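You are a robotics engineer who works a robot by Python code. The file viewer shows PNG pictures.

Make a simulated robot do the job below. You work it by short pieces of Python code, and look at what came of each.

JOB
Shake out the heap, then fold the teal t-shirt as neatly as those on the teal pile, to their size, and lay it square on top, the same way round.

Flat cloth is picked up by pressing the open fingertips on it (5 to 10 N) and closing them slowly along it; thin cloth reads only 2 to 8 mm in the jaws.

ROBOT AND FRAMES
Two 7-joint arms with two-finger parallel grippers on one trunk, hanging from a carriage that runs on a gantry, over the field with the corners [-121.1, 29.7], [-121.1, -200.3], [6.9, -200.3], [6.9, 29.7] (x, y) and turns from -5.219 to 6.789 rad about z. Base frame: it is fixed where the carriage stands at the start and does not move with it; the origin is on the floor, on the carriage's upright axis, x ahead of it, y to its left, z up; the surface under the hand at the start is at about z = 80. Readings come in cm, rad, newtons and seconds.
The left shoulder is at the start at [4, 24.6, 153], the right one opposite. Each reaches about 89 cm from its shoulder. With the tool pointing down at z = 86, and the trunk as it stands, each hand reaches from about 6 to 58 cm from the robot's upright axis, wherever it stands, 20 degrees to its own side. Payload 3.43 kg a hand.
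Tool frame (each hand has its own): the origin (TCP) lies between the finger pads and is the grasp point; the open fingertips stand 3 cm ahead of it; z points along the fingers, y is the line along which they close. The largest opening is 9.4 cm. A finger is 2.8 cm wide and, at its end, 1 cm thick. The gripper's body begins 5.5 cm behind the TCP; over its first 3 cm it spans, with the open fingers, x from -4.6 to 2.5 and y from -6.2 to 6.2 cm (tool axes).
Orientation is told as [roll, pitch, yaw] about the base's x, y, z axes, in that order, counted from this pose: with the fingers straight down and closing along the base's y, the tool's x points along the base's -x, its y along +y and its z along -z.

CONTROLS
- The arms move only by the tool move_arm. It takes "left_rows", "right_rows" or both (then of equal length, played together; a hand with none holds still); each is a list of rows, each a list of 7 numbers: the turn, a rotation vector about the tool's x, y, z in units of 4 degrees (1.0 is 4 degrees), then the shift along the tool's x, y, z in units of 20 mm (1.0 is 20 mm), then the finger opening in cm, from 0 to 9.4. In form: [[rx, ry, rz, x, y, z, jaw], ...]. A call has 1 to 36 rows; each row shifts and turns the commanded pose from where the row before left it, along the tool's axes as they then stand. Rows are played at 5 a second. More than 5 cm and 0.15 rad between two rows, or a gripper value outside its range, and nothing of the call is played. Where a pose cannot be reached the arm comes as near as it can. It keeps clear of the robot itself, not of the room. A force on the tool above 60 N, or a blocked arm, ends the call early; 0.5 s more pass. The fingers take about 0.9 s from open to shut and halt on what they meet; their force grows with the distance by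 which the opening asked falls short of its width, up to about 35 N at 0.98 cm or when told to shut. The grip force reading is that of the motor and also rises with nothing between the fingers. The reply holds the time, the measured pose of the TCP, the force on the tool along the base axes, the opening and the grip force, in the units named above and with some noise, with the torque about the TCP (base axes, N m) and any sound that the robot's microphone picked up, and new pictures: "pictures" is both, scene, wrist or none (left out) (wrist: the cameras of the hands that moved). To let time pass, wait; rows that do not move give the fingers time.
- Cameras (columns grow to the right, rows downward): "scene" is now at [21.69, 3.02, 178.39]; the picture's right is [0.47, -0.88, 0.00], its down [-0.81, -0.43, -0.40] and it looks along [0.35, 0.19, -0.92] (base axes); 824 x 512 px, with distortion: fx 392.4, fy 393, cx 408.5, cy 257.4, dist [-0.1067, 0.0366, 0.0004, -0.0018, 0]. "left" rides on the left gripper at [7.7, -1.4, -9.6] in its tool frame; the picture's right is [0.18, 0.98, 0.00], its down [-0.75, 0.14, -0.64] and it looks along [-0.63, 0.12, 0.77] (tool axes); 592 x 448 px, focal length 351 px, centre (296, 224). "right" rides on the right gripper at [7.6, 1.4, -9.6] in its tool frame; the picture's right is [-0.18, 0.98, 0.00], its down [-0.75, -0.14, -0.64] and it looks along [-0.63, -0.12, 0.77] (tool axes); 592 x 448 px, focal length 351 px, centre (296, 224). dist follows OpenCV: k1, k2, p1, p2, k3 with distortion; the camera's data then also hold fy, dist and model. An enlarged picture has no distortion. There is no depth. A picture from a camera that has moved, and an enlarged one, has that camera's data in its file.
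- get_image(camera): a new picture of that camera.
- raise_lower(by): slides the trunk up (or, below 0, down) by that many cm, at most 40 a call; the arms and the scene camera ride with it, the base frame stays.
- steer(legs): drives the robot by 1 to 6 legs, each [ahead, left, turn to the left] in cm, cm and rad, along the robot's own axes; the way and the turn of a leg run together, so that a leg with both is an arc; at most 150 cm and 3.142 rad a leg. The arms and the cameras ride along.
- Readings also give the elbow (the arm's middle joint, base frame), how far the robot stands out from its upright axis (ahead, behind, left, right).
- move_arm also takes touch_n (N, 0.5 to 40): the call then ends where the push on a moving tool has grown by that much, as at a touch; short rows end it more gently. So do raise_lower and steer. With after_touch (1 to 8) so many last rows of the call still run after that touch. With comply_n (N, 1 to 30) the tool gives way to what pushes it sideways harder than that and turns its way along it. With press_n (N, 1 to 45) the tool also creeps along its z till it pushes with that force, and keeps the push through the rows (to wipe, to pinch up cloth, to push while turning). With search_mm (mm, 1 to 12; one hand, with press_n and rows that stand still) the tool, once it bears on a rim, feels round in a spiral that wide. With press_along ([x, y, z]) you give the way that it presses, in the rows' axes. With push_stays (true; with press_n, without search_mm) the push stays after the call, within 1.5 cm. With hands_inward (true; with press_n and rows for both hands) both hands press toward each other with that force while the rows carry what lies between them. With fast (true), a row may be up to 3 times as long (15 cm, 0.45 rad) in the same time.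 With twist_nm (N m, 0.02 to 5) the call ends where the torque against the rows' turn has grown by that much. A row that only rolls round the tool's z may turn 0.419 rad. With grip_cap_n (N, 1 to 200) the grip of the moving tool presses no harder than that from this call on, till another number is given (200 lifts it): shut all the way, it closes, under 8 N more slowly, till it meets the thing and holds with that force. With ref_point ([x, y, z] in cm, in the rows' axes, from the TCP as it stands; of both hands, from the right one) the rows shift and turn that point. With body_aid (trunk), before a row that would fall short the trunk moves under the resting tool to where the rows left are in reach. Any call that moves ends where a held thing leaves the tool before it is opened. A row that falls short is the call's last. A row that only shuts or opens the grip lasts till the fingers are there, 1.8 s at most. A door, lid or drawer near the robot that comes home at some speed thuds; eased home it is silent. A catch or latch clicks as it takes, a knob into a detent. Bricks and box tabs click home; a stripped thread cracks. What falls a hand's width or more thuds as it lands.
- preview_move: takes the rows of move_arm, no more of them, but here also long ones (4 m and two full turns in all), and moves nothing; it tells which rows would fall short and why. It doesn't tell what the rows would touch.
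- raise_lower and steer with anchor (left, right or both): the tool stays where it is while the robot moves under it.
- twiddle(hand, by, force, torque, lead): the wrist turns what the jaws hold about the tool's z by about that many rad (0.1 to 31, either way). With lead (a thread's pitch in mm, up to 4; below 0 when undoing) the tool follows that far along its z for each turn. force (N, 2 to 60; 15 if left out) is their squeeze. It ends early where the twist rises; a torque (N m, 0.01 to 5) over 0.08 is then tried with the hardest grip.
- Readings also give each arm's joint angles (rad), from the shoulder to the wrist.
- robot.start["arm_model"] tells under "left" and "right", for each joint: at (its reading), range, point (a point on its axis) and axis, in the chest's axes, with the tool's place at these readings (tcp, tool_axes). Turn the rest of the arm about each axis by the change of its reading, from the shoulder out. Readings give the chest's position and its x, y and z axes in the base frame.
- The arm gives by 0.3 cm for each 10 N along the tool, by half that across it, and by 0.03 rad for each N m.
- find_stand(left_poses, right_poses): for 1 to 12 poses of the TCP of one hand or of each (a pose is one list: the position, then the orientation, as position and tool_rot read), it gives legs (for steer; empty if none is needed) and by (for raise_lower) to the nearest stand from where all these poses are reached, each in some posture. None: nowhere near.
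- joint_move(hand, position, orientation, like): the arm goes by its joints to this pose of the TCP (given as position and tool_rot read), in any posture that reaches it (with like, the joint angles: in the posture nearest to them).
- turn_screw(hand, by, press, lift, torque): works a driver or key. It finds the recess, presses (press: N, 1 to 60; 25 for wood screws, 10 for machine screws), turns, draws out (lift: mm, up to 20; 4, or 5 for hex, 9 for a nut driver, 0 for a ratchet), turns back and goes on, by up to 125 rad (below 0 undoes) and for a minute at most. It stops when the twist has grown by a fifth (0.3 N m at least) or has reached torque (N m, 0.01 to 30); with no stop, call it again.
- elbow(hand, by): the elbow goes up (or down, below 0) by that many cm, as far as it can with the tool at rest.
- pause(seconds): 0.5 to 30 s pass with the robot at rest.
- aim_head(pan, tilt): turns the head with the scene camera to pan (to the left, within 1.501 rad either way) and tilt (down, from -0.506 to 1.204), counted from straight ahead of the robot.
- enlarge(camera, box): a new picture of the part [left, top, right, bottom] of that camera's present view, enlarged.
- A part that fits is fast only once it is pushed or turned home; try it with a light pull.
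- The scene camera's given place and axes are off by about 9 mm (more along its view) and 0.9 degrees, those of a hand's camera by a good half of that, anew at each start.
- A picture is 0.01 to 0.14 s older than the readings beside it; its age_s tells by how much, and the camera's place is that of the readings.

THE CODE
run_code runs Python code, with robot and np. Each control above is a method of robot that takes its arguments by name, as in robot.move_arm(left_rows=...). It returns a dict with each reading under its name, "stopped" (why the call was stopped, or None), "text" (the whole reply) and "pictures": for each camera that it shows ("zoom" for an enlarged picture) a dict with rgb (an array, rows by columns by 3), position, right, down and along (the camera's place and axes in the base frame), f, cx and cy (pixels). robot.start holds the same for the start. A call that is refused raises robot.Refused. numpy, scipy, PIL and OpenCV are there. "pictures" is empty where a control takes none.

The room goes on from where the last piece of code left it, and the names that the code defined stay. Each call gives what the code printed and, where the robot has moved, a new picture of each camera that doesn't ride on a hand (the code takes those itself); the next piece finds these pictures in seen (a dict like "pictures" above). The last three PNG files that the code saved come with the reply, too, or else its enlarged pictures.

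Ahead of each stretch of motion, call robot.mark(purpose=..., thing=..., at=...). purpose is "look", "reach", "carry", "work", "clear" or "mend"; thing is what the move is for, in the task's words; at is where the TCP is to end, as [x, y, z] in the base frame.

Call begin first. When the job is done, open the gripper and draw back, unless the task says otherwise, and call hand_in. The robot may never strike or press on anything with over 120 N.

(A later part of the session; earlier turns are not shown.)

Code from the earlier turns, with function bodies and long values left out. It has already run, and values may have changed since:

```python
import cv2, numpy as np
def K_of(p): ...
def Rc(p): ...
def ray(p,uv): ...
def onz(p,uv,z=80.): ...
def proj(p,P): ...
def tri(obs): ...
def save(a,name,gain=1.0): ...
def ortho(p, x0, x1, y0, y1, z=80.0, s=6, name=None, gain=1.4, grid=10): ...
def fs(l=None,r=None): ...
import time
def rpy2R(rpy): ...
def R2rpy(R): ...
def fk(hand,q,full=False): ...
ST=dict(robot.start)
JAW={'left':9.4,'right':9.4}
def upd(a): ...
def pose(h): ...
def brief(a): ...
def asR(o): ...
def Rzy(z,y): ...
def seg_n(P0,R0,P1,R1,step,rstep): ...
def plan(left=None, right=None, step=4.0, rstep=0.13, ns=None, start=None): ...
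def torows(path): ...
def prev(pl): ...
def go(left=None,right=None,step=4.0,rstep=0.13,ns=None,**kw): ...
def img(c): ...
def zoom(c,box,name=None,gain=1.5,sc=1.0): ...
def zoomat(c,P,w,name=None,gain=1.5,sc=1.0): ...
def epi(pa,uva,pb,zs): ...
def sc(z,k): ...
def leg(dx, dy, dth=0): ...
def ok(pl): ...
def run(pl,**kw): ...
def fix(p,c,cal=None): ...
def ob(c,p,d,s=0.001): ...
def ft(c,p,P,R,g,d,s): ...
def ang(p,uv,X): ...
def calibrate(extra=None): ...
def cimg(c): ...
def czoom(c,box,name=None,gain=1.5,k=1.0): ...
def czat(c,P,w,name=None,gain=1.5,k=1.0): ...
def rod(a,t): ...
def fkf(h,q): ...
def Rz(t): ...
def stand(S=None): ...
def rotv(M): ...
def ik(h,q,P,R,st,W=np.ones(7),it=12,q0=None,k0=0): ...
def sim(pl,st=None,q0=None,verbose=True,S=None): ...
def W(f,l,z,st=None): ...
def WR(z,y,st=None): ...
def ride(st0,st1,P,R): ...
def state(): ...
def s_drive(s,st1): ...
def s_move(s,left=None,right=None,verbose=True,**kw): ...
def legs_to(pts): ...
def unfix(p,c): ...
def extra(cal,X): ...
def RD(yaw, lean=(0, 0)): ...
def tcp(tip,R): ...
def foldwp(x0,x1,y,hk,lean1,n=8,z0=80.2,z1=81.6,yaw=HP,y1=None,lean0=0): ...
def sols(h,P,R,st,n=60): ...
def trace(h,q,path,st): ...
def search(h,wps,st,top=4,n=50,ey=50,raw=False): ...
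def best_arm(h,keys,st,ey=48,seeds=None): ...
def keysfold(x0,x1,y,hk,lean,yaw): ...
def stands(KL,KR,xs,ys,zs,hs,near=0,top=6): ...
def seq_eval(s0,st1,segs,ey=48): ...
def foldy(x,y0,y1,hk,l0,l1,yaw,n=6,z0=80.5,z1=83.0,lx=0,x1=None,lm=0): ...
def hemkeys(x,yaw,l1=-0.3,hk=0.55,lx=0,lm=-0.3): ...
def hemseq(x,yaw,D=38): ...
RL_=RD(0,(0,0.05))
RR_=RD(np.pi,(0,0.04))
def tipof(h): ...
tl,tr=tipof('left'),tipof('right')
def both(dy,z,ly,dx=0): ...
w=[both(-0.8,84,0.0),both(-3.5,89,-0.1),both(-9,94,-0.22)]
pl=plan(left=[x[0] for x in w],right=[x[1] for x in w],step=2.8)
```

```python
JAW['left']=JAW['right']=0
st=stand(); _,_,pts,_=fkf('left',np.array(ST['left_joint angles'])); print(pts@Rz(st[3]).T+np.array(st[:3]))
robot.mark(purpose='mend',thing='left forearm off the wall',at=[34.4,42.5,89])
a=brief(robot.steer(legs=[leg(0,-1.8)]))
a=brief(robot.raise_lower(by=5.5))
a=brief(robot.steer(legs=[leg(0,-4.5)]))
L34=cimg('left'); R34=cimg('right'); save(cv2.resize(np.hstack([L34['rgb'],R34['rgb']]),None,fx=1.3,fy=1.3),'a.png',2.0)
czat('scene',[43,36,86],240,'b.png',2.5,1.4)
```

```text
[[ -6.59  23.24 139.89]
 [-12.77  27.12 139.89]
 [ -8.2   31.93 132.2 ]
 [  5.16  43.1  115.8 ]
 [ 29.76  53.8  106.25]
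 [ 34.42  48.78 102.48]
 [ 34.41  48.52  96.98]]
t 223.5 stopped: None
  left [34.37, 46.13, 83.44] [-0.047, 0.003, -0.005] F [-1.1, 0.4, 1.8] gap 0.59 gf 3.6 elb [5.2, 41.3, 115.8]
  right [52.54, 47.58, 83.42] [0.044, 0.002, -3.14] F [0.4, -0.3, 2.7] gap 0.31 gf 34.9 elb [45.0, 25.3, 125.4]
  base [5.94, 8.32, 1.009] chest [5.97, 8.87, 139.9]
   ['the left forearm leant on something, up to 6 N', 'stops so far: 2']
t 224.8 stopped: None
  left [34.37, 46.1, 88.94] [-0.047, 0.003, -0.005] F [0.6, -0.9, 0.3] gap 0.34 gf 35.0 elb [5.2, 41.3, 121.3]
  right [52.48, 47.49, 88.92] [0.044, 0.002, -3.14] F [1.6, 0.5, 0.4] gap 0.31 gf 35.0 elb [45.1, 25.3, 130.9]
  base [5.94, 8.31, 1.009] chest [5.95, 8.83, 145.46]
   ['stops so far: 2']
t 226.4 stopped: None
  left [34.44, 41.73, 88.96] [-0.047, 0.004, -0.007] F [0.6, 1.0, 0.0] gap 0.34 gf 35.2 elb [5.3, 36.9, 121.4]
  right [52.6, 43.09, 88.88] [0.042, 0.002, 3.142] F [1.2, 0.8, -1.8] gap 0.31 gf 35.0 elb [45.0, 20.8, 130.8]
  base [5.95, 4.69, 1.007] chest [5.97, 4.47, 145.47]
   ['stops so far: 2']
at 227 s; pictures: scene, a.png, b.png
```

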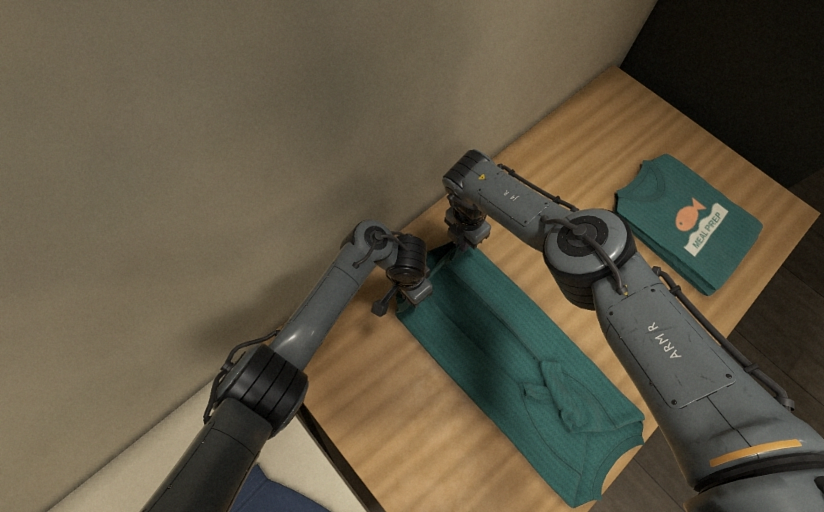

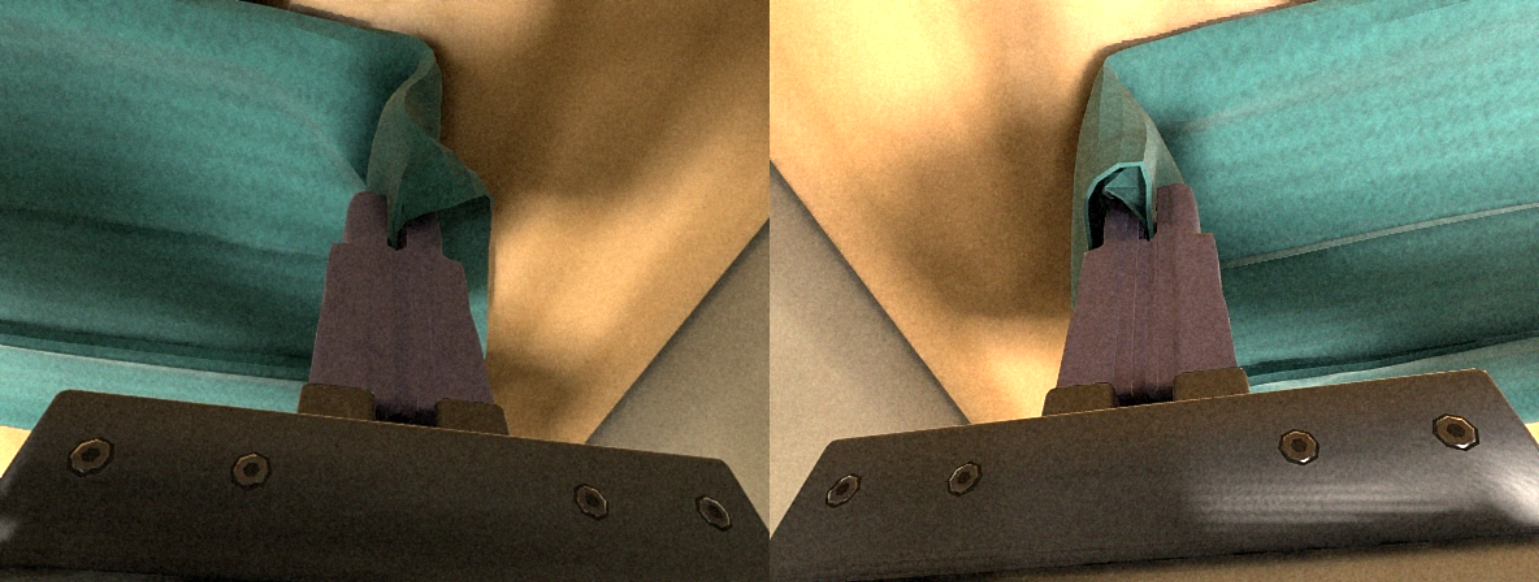

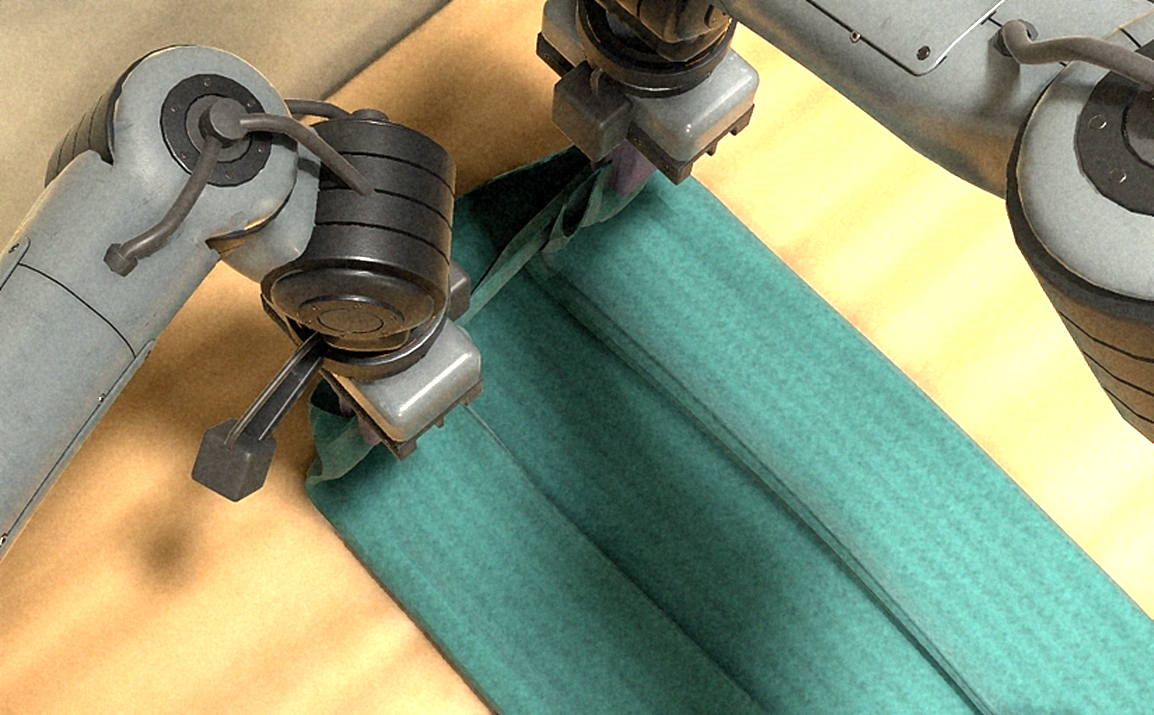

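```python
robot.mark(purpose='work',thing='teal t-shirt (fold the hem up to the shoulders)',at=[52.5,-12,87])
a=brief(robot.steer(legs=[leg(0,-14)]))
L34=cimg('left'); R34=cimg('right'); save(cv2.resize(np.hstack([L34['rgb'],R34['rgb']]),None,fx=1.3,fy=1.3),'a.png',2.0)
czat('scene',[43,28,86],240,'b.png',2.5,1.4)
```

```text
t 228.5 stopped: None
  left [34.07, 28.01, 88.97] [-0.047, 0.004, -0.003] F [-1.0, 0.8, -0.5] gap 0.34 gf 35.0 elb [4.9, 23.1, 121.4]
  right [52.23, 29.44, 88.88] [0.042, 0.002, -3.138] F [-1.4, 0.0, -0.4] gap 0.31 gf 34.9 elb [44.7, 7.2, 130.8]
  base [5.45, -9.13, 1.009] chest [5.75, -9.36, 145.47]
   ['stops so far: 2']
at 229 s; pictures: scene, a.png, b.png
```

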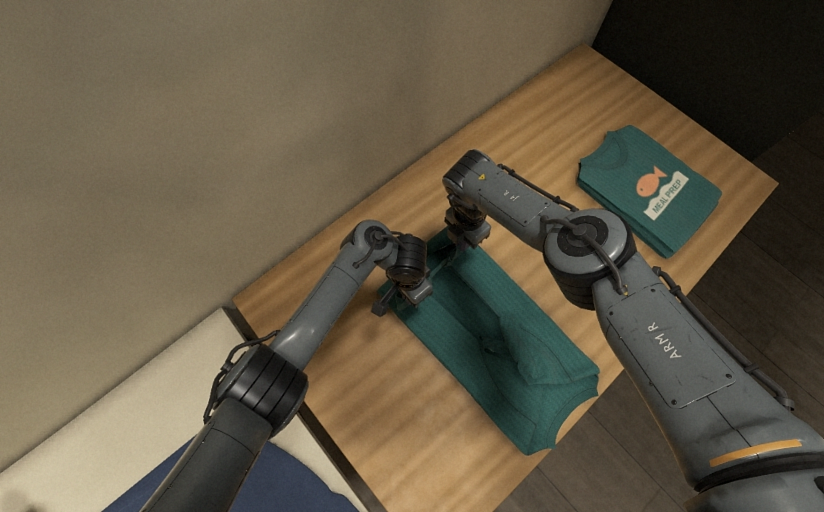

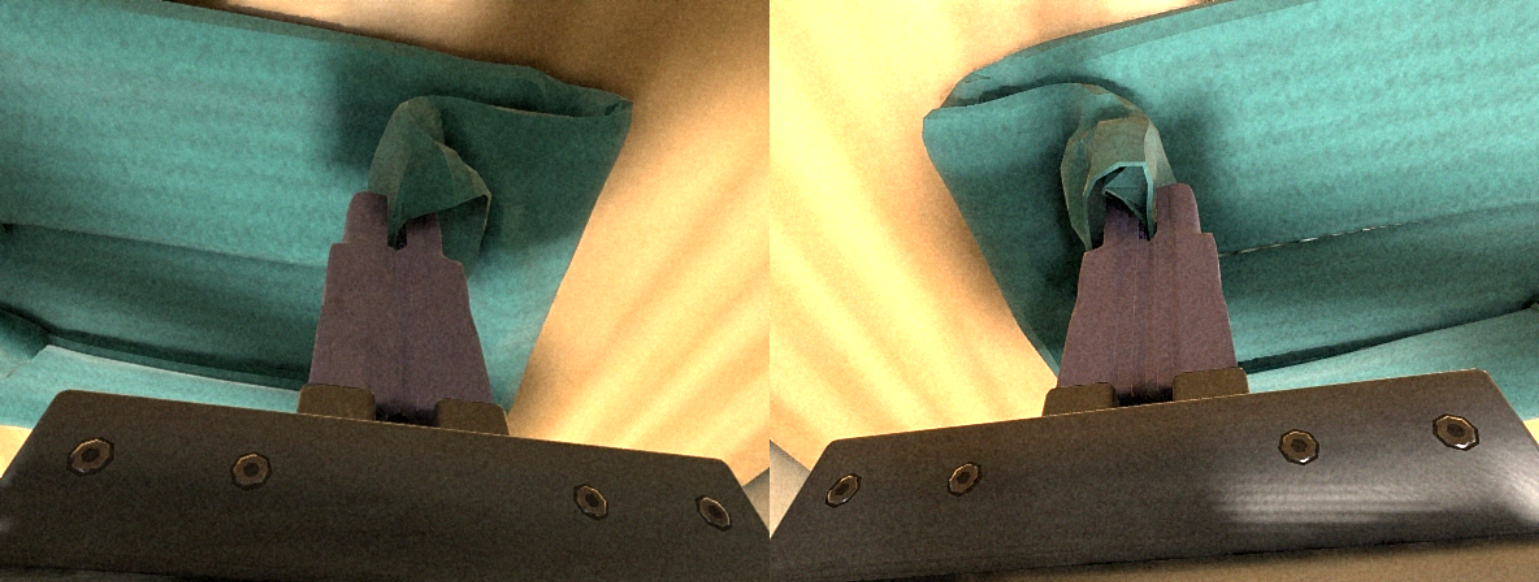

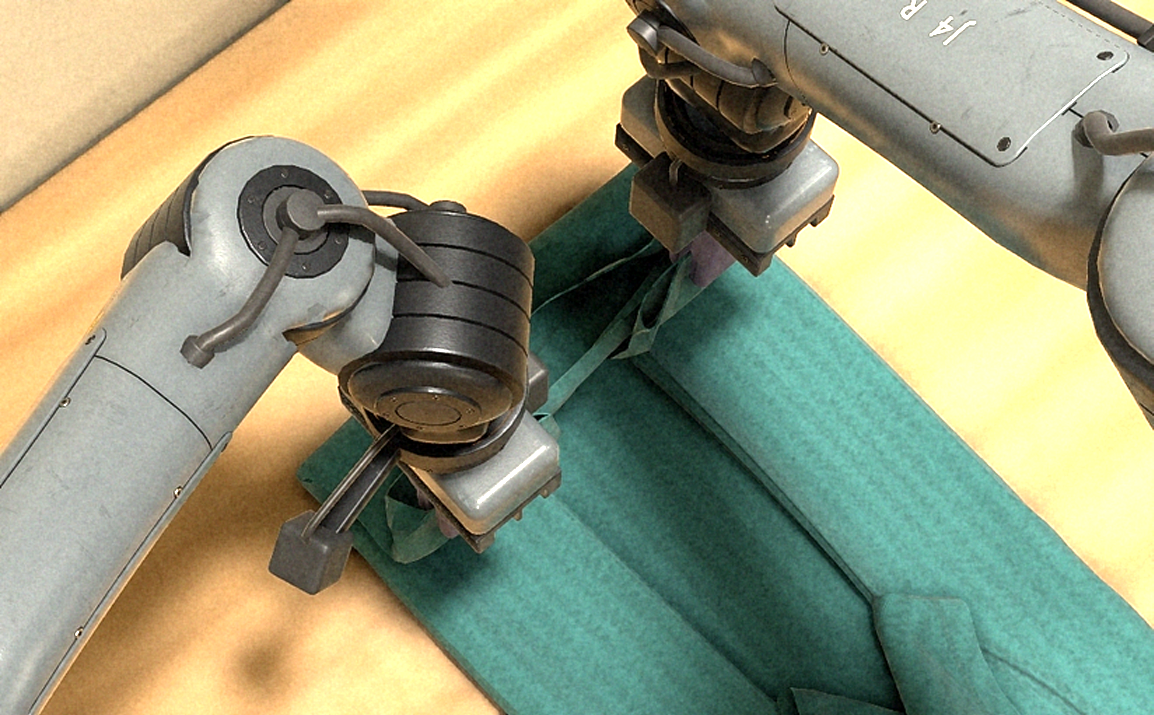

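```python
tl,tr=tipof('left'),tipof('right'); print(tl,tr)
RL_=RD(0,(0,-0.2)); RR_=RD(np.pi,(0,-0.2))
pl=plan(left=[(tcp([34.1,21,90],RL_),RL_,0)],right=[(tcp([52.4,20.6,90],RR_),RR_,0)],step=3); sim(pl)
if ok(pl):
    a=run(pl)
    a=brief(robot.steer(legs=[leg(0.2,-25)]))
    L35=cimg('left'); R35=cimg('right'); save(cv2.resize(np.hstack([L35['rgb'],R35['rgb']]),None,fx=1.3,fy=1.3),'a.png',2.0)
    czat('scene',[43,4,84],260,'b.png',2.5,1.4)
```

```text
[34.06 27.87 86.07] [52.24 29.32 85.98]
 left n=4 err 0.00/0.00 q [ 0.54 -0.14 -0.95  1.1  -1.25 -1.41  1.15] margin [1.69 0.26 1.62 0.82 0.22 0.6  1.86] 
     elbow [  3.02  19.02 117.89] maxy 31.3 minz 108.9 minx 3.0
 right n=4 err 0.00/0.00 q [ 1.23  0.71 -1.92  1.48 -0.77 -0.25  0.15] margin [1.74 0.7  0.61 0.86 0.51 1.76 2.84] 
     elbow [ 59.14  -7.9  135.14] maxy 26.7 minz 108.9 minx 51.2
preview 4 rows: every row is in reach
t 229.9 stopped: None
  left [34.06, 20.32, 92.84] [0.201, -0.002, 0.004] F [0.9, -0.7, 0.2] gap 0.34 gf 35.0 elb [2.8, 18.8, 117.8]
  right [52.4, 19.96, 92.87] [-0.199, 0.0, -3.138] F [0.2, 0.0, -1.5] gap 0.31 gf 34.9 elb [59.1, -8.5, 134.4]
  base [5.44, -9.17, 1.009] chest [5.74, -9.41, 145.53]
   ["left joints allow a turn about the tool's z of: [5.236, -3.491]", "right joints allow a turn about the tool's z of: [5.934, -3.491]", 'stops so far: 2']
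  q [0.531, -0.138, -0.946, 1.11, -1.23, -1.414, 1.131] [1.185, 0.721, -1.854, 1.48, -0.803, -0.269, 0.119]
t 232.4 stopped: None
  left [34.48, -4.78, 92.84] [0.199, -0.002, 0.002] F [-0.3, 0.8, -0.4] gap 0.34 gf 34.8 elb [3.2, -6.2, 117.8]
  right [52.76, -5.22, 92.85] [-0.197, 0.002, -3.14] F [1.7, -0.4, -1.4] gap 0.31 gf 34.7 elb [59.4, -33.6, 134.4]
  base [6.04, -34.23, 1.008] chest [6.09, -34.52, 145.53]
   ['stops so far: 2']
at 232 s; pictures: scene, a.png, b.png
```

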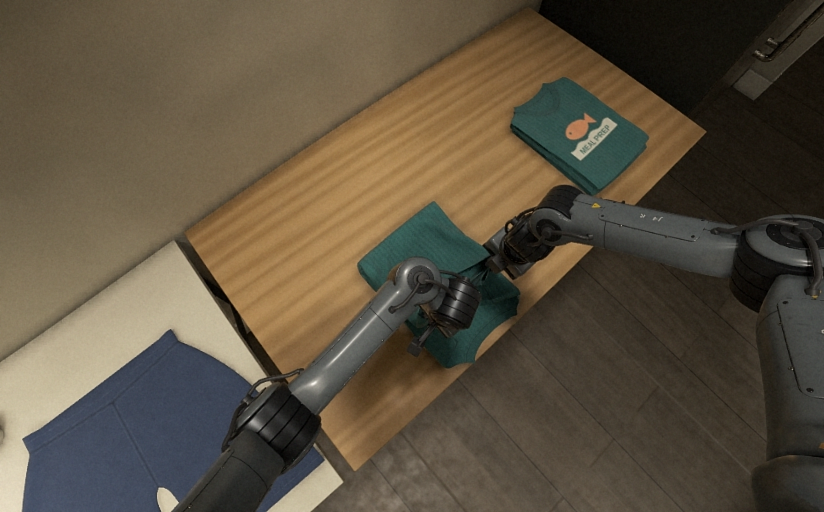

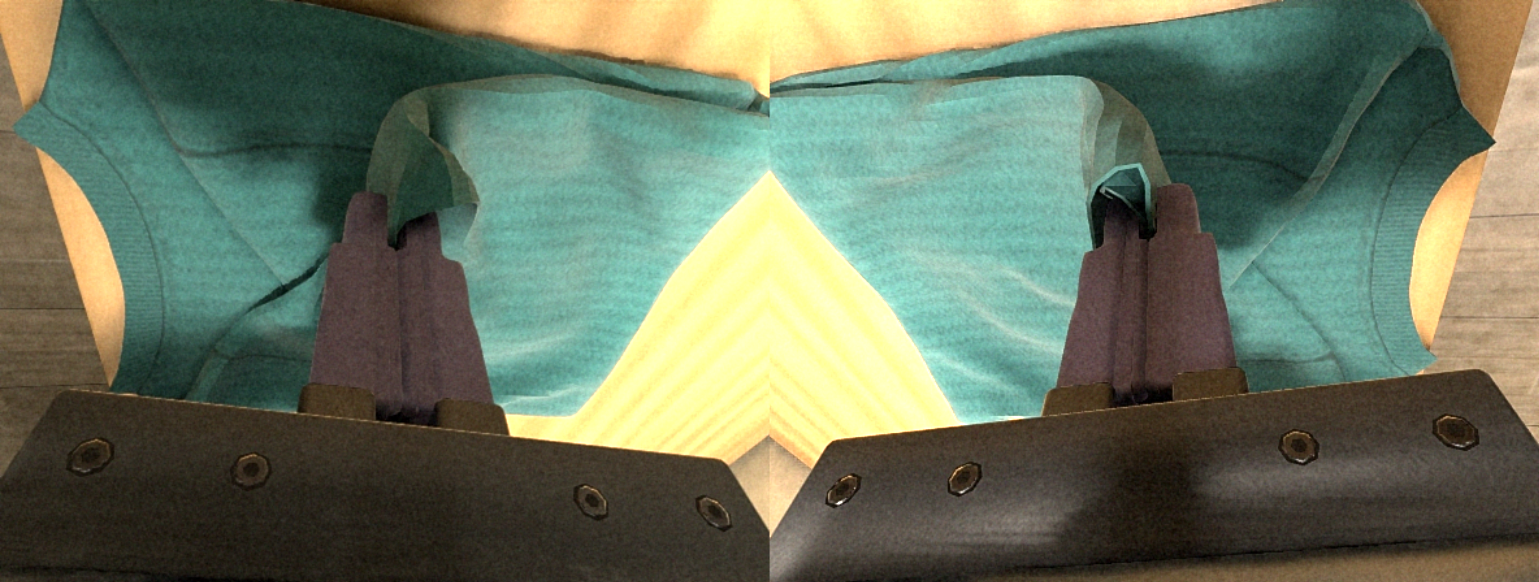

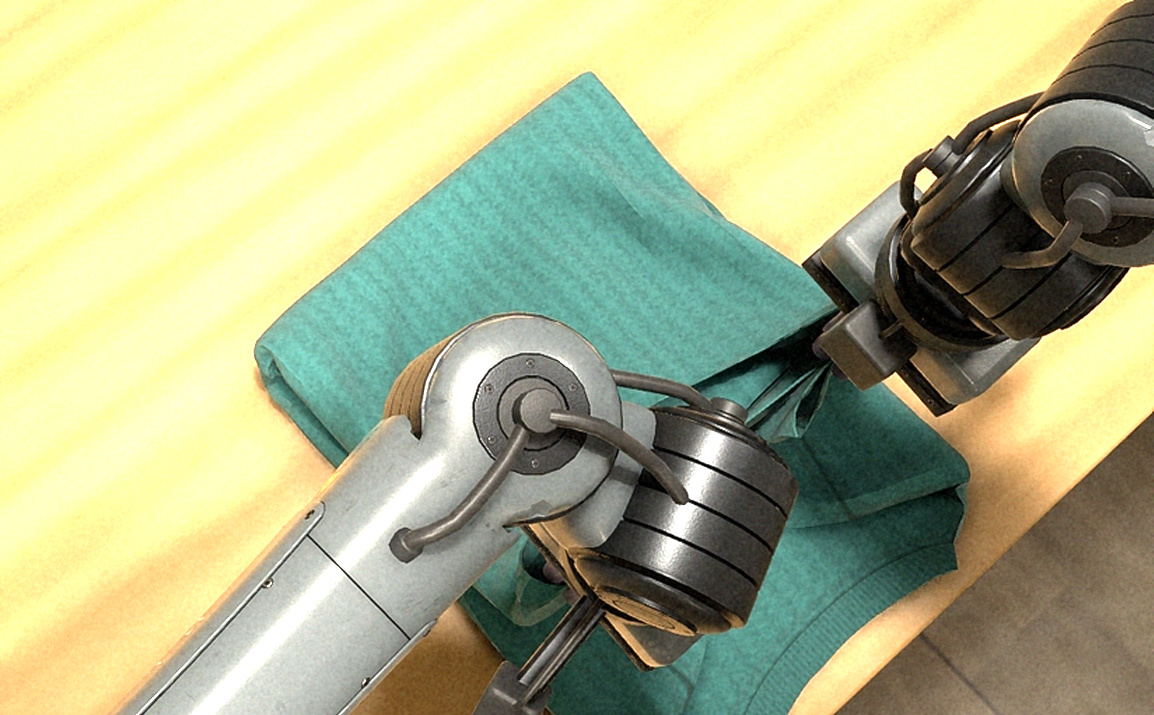

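```python
RL_=RD(0,(0,-0.35)); RR_=RD(np.pi,(0,-0.35))
pl=plan(left=[(tcp([33.9,-8.8,87],RL_),RL_,0),(tcp([33.7,-11.6,83.2],RL_),RL_,0)],right=[(tcp([52.8,-9.0,87],RR_),RR_,0),(tcp([53.0,-11.7,83.2],RR_),RR_,0)],step=2.5); sim(pl)
if ok(pl):
    a=run(pl)
    L35=cimg('left'); R35=cimg('right'); save(cv2.resize(np.hstack([L35['rgb'],R35['rgb']]),None,fx=1.3,fy=1.3),'a.png',2.0)
    z35=czat('scene',[43,2,82],260,'b.png',2.2,1.4)
    ortho(z35,22,66,-22,24,z=81.5,s=20,name='c.png',gain=2.0,grid=5)
```

```text
left n=5 err 0.00/0.00 q [ 0.55 -0.19 -1.42  1.   -0.86 -1.32  1.19] margin [1.68 0.21 1.14 0.96 0.31 0.57 1.81] 
     elbow [  4.61  -8.26 117.84] maxy -4.6 minz 103.8 minx 3.0
 right n=5 err 0.00/0.00 q [ 0.99  0.88 -1.94  1.54 -0.36 -0.32 -0.1 ] margin [1.82 1.18 0.63 0.91 0.76 1.66 2.91] 
     elbow [ 59.88 -40.79 131.56] maxy -11.5 minz 103.8 minx 59.9
preview 5 rows: every row is in reach
t 233.8 stopped: None
  left [33.73, -12.55, 85.98] [0.349, -0.003, 0.002] F [0.7, 0.0, -1.5] gap 0.34 gf 35.2 elb [4.4, -8.3, 117.8]
  right [52.99, -12.73, 85.96] [-0.349, 0.0, -3.14] F [0.5, -1.0, -1.8] gap 0.31 gf 35.2 elb [59.9, -41.0, 131.4]
  base [6.04, -34.28, 1.008] chest [6.09, -34.54, 145.53]
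   ["left joints allow a turn about the tool's z of: [1.745, -2.269]", "right joints allow a turn about the tool's z of: [5.236, -3.142]", 'stops so far: 2']
  q [0.543, -0.183, -1.415, 1.005, -0.845, -1.326, 1.175] [0.981, 0.883, -1.918, 1.545, -0.37, -0.325, -0.106]
at 234 s; pictures: scene, a.png, b.png, c.png
```

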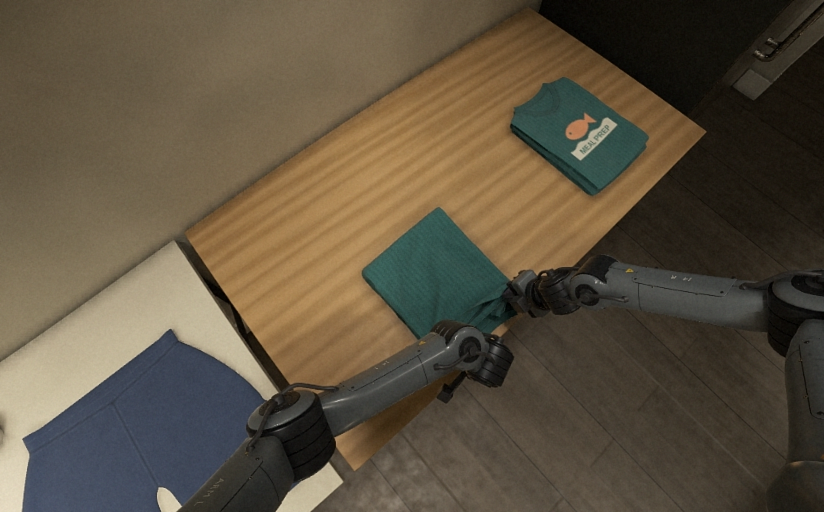

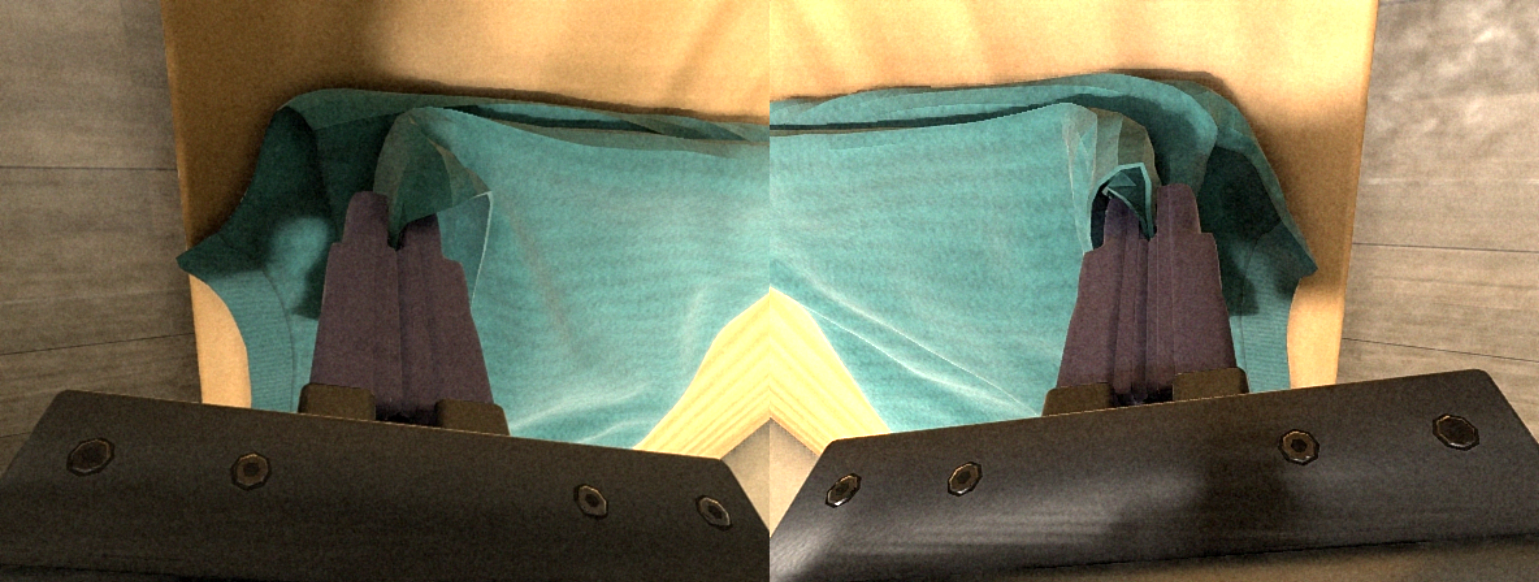

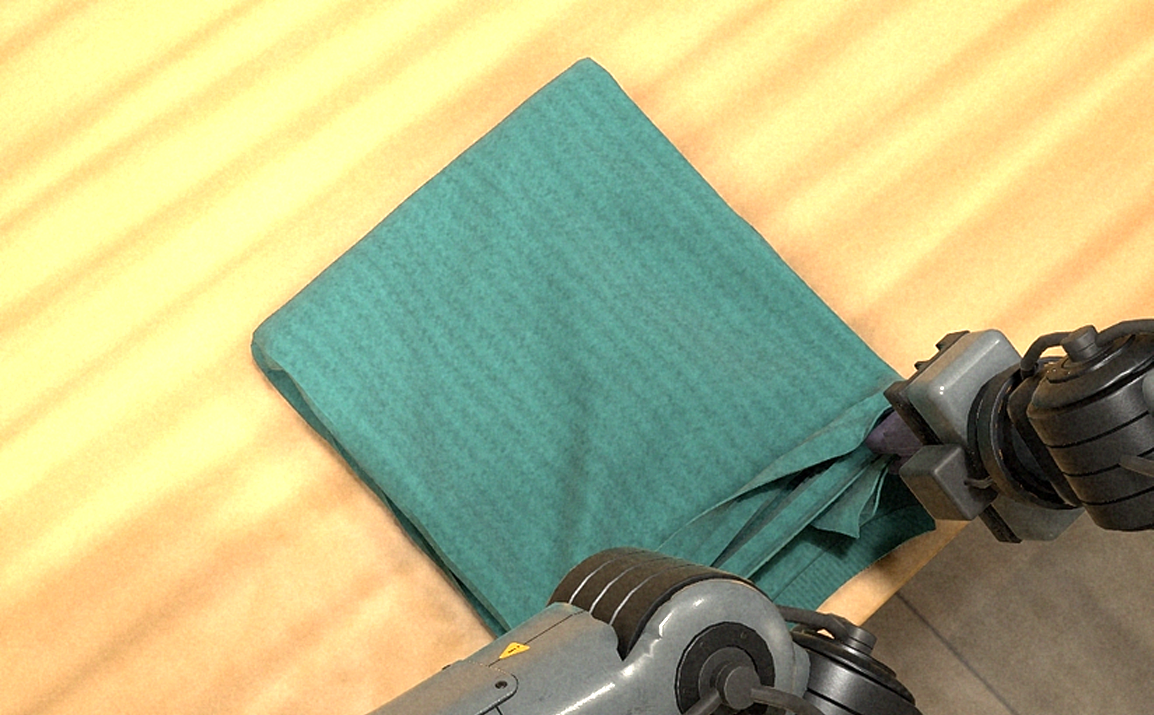

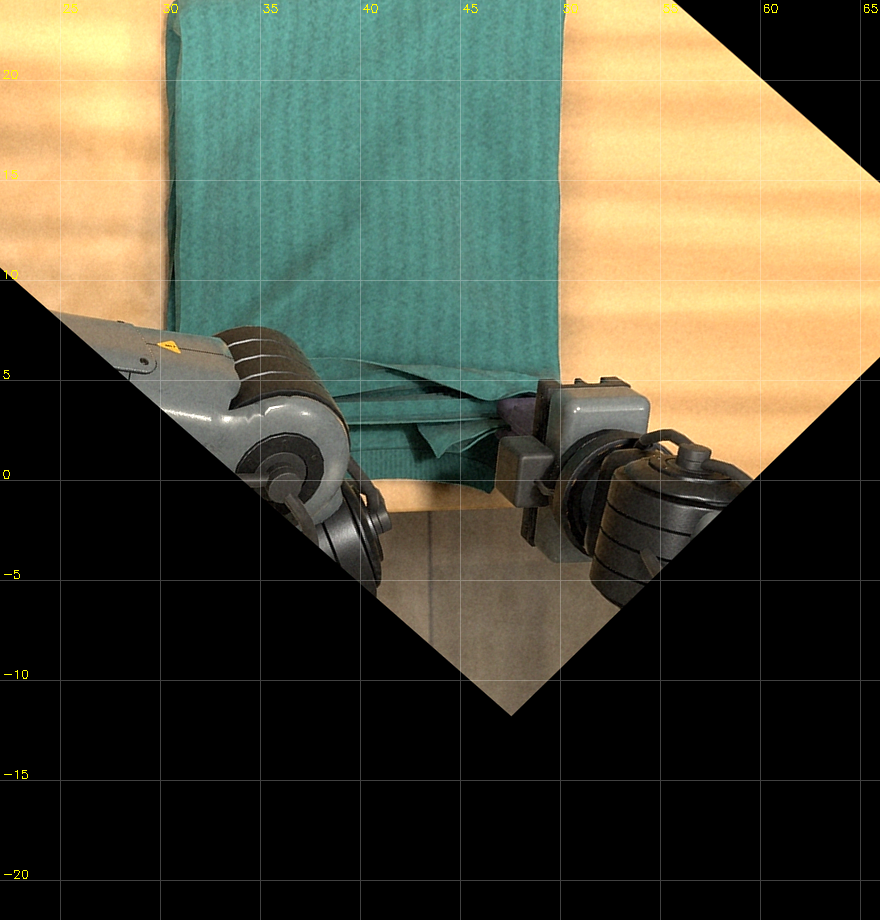

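```python
def sc(z,k):
    q=dict(z); q['f']=z['f']*k; q['cx']=(z['cx']+.5)*k-.5; q['cy']=(z['cy']+.5)*k-.5
    if k!=1: q['rgb']=cv2.resize(z['rgb'],None,fx=k,fy=k,interpolation=cv2.INTER_CUBIC)
    return q
z35=czat('scene',[43,2,82],280)
ortho(z35,22,66,-22,24,z=81.3,s=20,name='c.png',gain=2.0,grid=5)
```

```text
at 234 s; pictures: c.png
```

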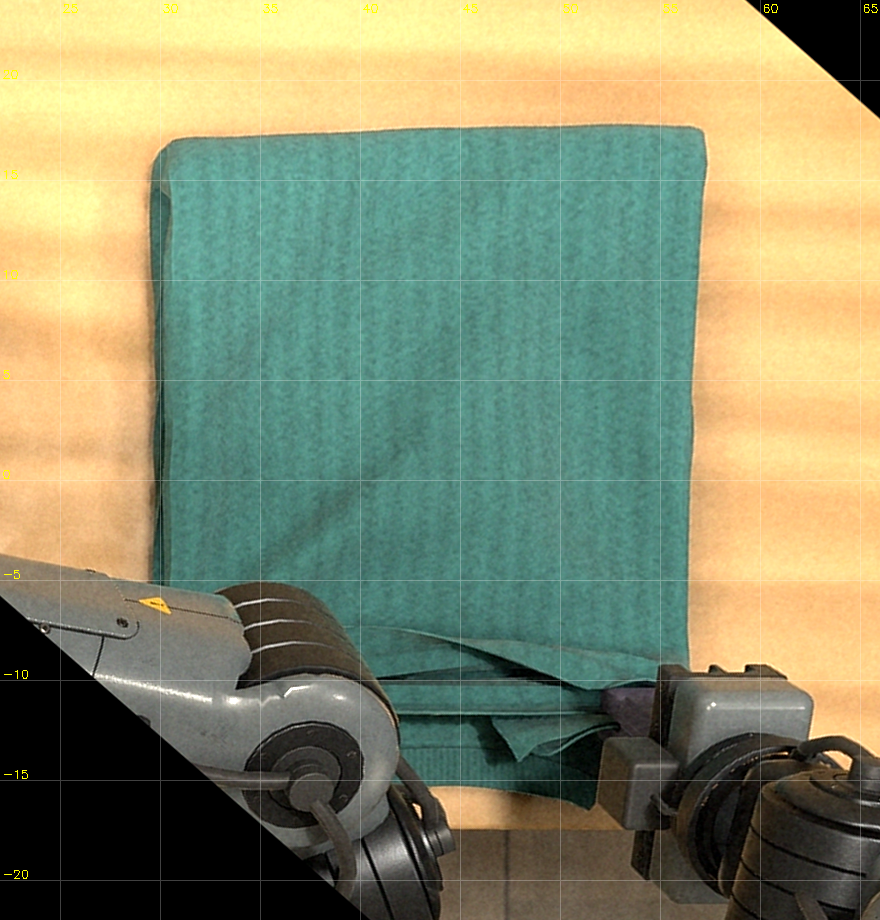

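```python
PL,RL=pose('left'); PR,RR=pose('right')
RL_=RD(0,(0,-0.45)); RR_=RD(np.pi,(0,-0.45))
tl,tr=tipof('left'),tipof('right')
pl=plan(left=[(tcp(tl+[0,-1.0,0],RL),None,2.6),(tcp(tl+[0,-4.5,0.3],RL_),RL_,2.6),(tcp(tl+[0,-7,7],RL_),None,3)],right=[(tcp(tr+[0,-1.0,0],RR),None,2.6),(tcp(tr+[0,-4.5,0.3],RR_),RR_,2.6),(tcp(tr+[0,-7,7],RR_),None,3)],ns=[4,3,3]); sim(pl)
if ok(pl):
    robot.mark(purpose='clear',thing='teal t-shirt',at=pl['right'][-1][0].tolist())
    a=run(pl); time.sleep(0.7)
    L36=cimg('left'); R36=cimg('right'); save(cv2.resize(np.hstack([L36['rgb'],R36['rgb']]),None,fx=1.3,fy=1.3),'a.png',2.0)
    z36=czat('scene',[43,0,82],260,'b.png',2.2,1.4)
    ortho(z36,22,66,-22,24,z=81.3,s=20,name='c.png',gain=2.0,grid=5)
```

```text
left n=10 err 0.00/0.00 q [ 0.38 -0.26 -1.32  1.19 -0.93 -1.73  1.22] margin [1.53 0.13 1.03 0.93 0.53 0.28 1.76] 
     elbow [  3.92 -13.62 116.12] maxy -8.4 minz 103.3 minx 3.9
 right n=10 err 0.00/0.00 q [ 1.    1.22 -1.95  1.9  -0.23 -0.38 -0.24] margin [1.96 1.29 0.6  0.61 1.1  1.63 2.76] 
     elbow [ 61.26 -50.93 136.79] maxy -19.5 minz 103.3 minx 59.9
preview 10 rows: left hand would fall short: row 6, 7 (row 6: the arm would meet the robot's body; short by 1.3 cm and 0.035 rad; the last pose is in reach with the trunk moved by -5.0 cm; with body_aid the robot looks for a place from which the rows are in reach)
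at 234 s; pictures: scene
```

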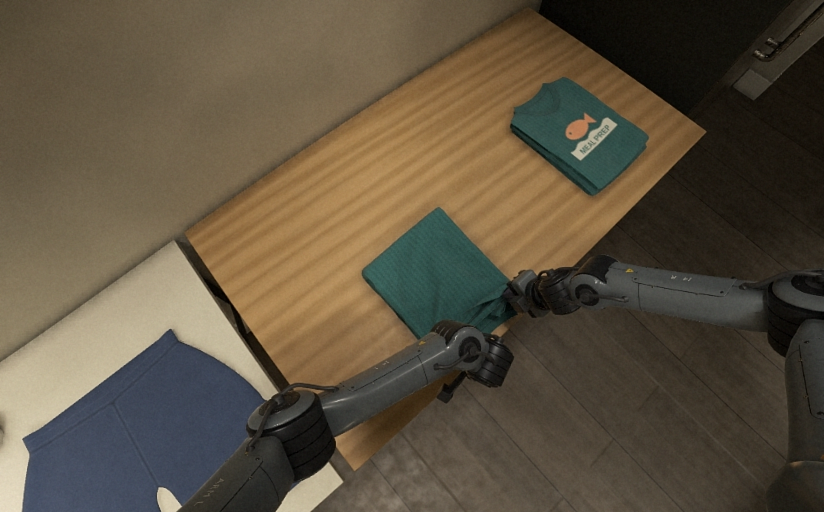

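```python
RL_=RD(0,(0,-0.2)); RR_=RD(np.pi,(0,-0.2))
pl=plan(left=[(tcp(tl+[0,-1.0,0],RL),None,2.6),(tcp(tl+[0,-4.3,0.3],RL_),RL_,2.6),(tcp(tl+[0,-5.5,8],RL_),None,3)],right=[(tcp(tr+[0,-1.0,0],RR),None,2.6),(tcp(tr+[0,-4.3,0.3],RR_),RR_,2.6),(tcp(tr+[0,-5.5,8],RR_),None,3)],ns=[4,3,3]); sim(pl)
if ok(pl):
    robot.mark(purpose='clear',thing='teal t-shirt',at=pl['right'][-1][0].tolist())
    a=run(pl); time.sleep(0.7)
    L36=cimg('left'); R36=cimg('right'); save(cv2.resize(np.hstack([L36['rgb'],R36['rgb']]),None,fx=1.3,fy=1.3),'a.png',2.0)
    z36=czat('scene',[43,0,82],260,'b.png',2.2,1.4)
    ortho(z36,22,66,-22,24,z=81.3,s=20,name='c.png',gain=2.0,grid=5)
```

```text
left n=10 err 0.00/0.00 q [ 0.29 -0.26 -0.97  1.24 -1.24 -1.68  1.22] margin [1.44 0.14 1.14 0.97 0.23 0.32 1.78] 
     elbow [  2.65 -14.84 115.29] maxy -8.4 minz 103.8 minx 2.7
 right n=10 err 0.00/0.00 q [ 1.14  1.06 -1.89  1.84 -0.72 -0.39  0.04] margin [1.82 1.29 0.64 0.67 0.75 1.62 2.89] 
     elbow [ 61.91 -45.02 136.72] maxy -19.5 minz 103.8 minx 59.9
preview 10 rows: every row is in reach
t 238.4 stopped: None
  left [33.73, -17.7, 94.04] [0.197, 0.002, 0.002] F [-0.6, -0.2, -0.2] gap 3.01 gf 0.2 elb [12.4, -4.9, 126.7]
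  right [52.93, -17.81, 94.09] [-0.201, 0.002, 3.138] F [-0.3, -1.7, -1.3] gap 3.01 gf 0.0 elb [62.0, -44.8, 137.0]
  base [6.04, -34.28, 1.008] chest [6.1, -34.57, 145.62]
   ["left joints allow a turn about the tool's z of: [5.236, -0.873]", "right joints allow a turn about the tool's z of: [3.142, -3.142]", 'stops so far: 2']
  q [0.935, -0.34, -1.782, 1.148, -1.449, -0.721, 2.121] [1.159, 1.059, -1.92, 1.84, -0.702, -0.387, 0.054]
at 238 s; pictures: scene, a.png, b.png, c.png
```

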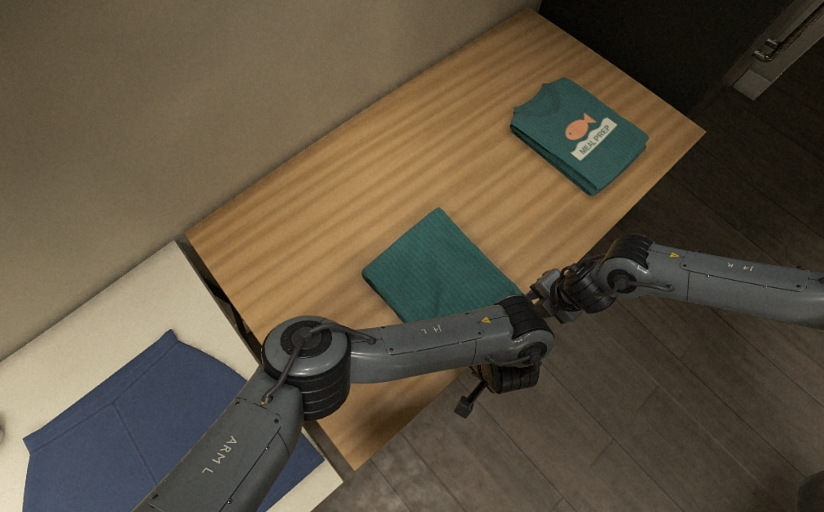

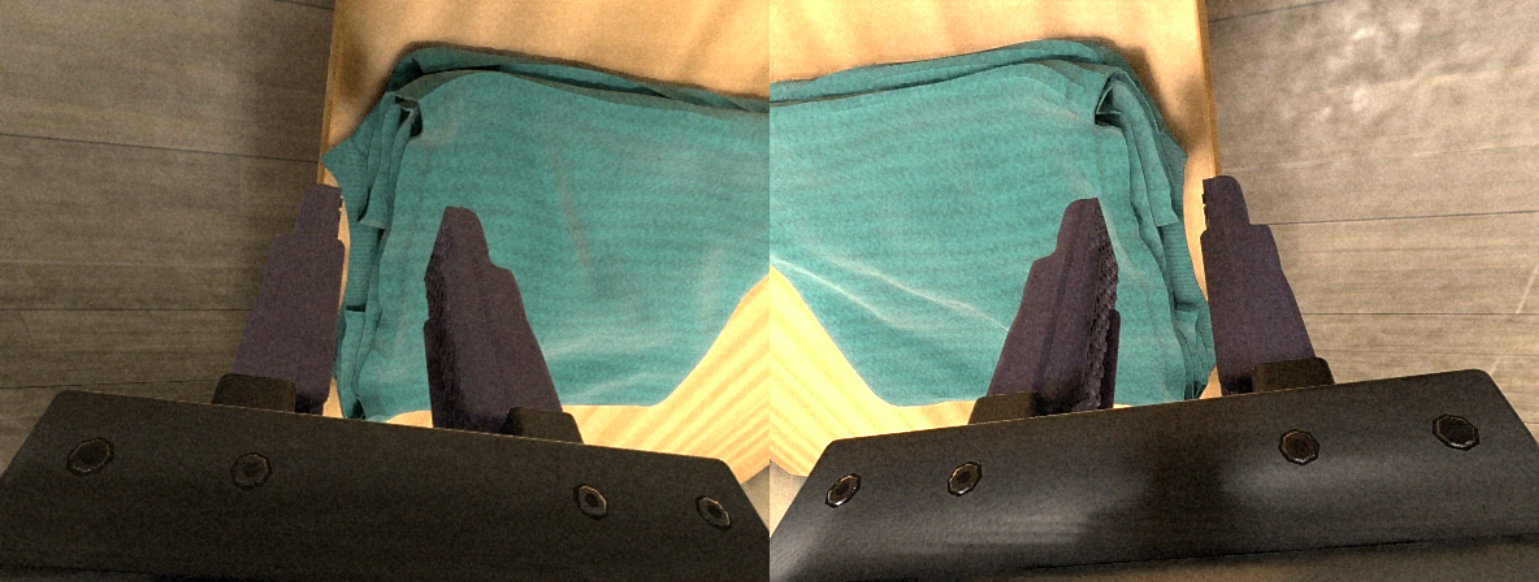

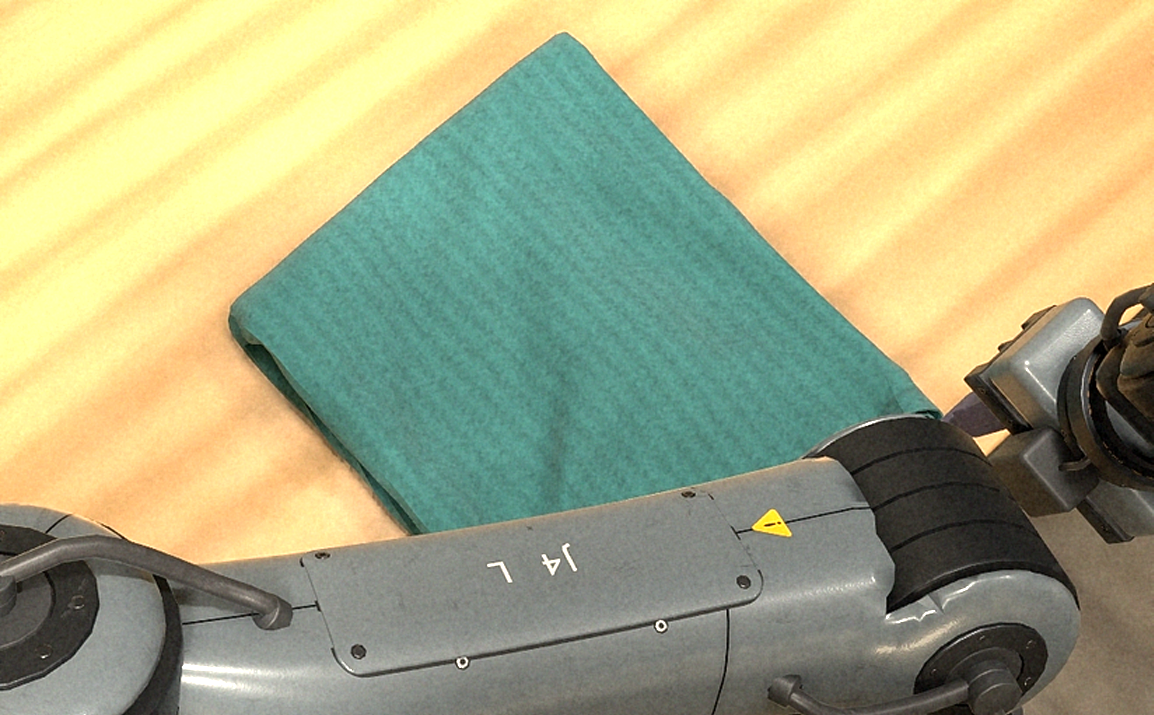

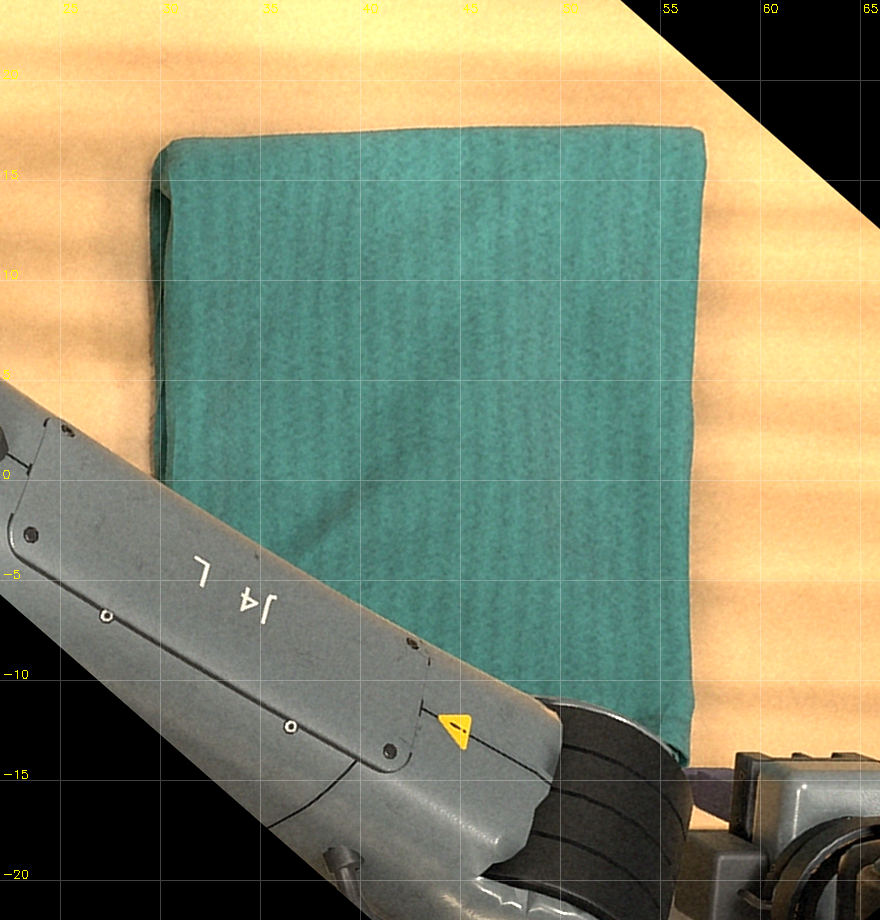

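```python
A_=ortho(L36,26,46,-22,-4,z=80.6,s=32,gain=2.0,grid=2); B_=ortho(R36,42,62,-22,-4,z=80.6,s=32,gain=2.0,grid=2); save(np.hstack([A_,B_]),'c.png')
zl=czoom('left',[220,10,400,200],'a.png',2.6,2); zr=czoom('right',[210,10,390,200],'b.png',2.4,2)
```

```text
at 238 s; pictures: c.png, a.png, b.png
```

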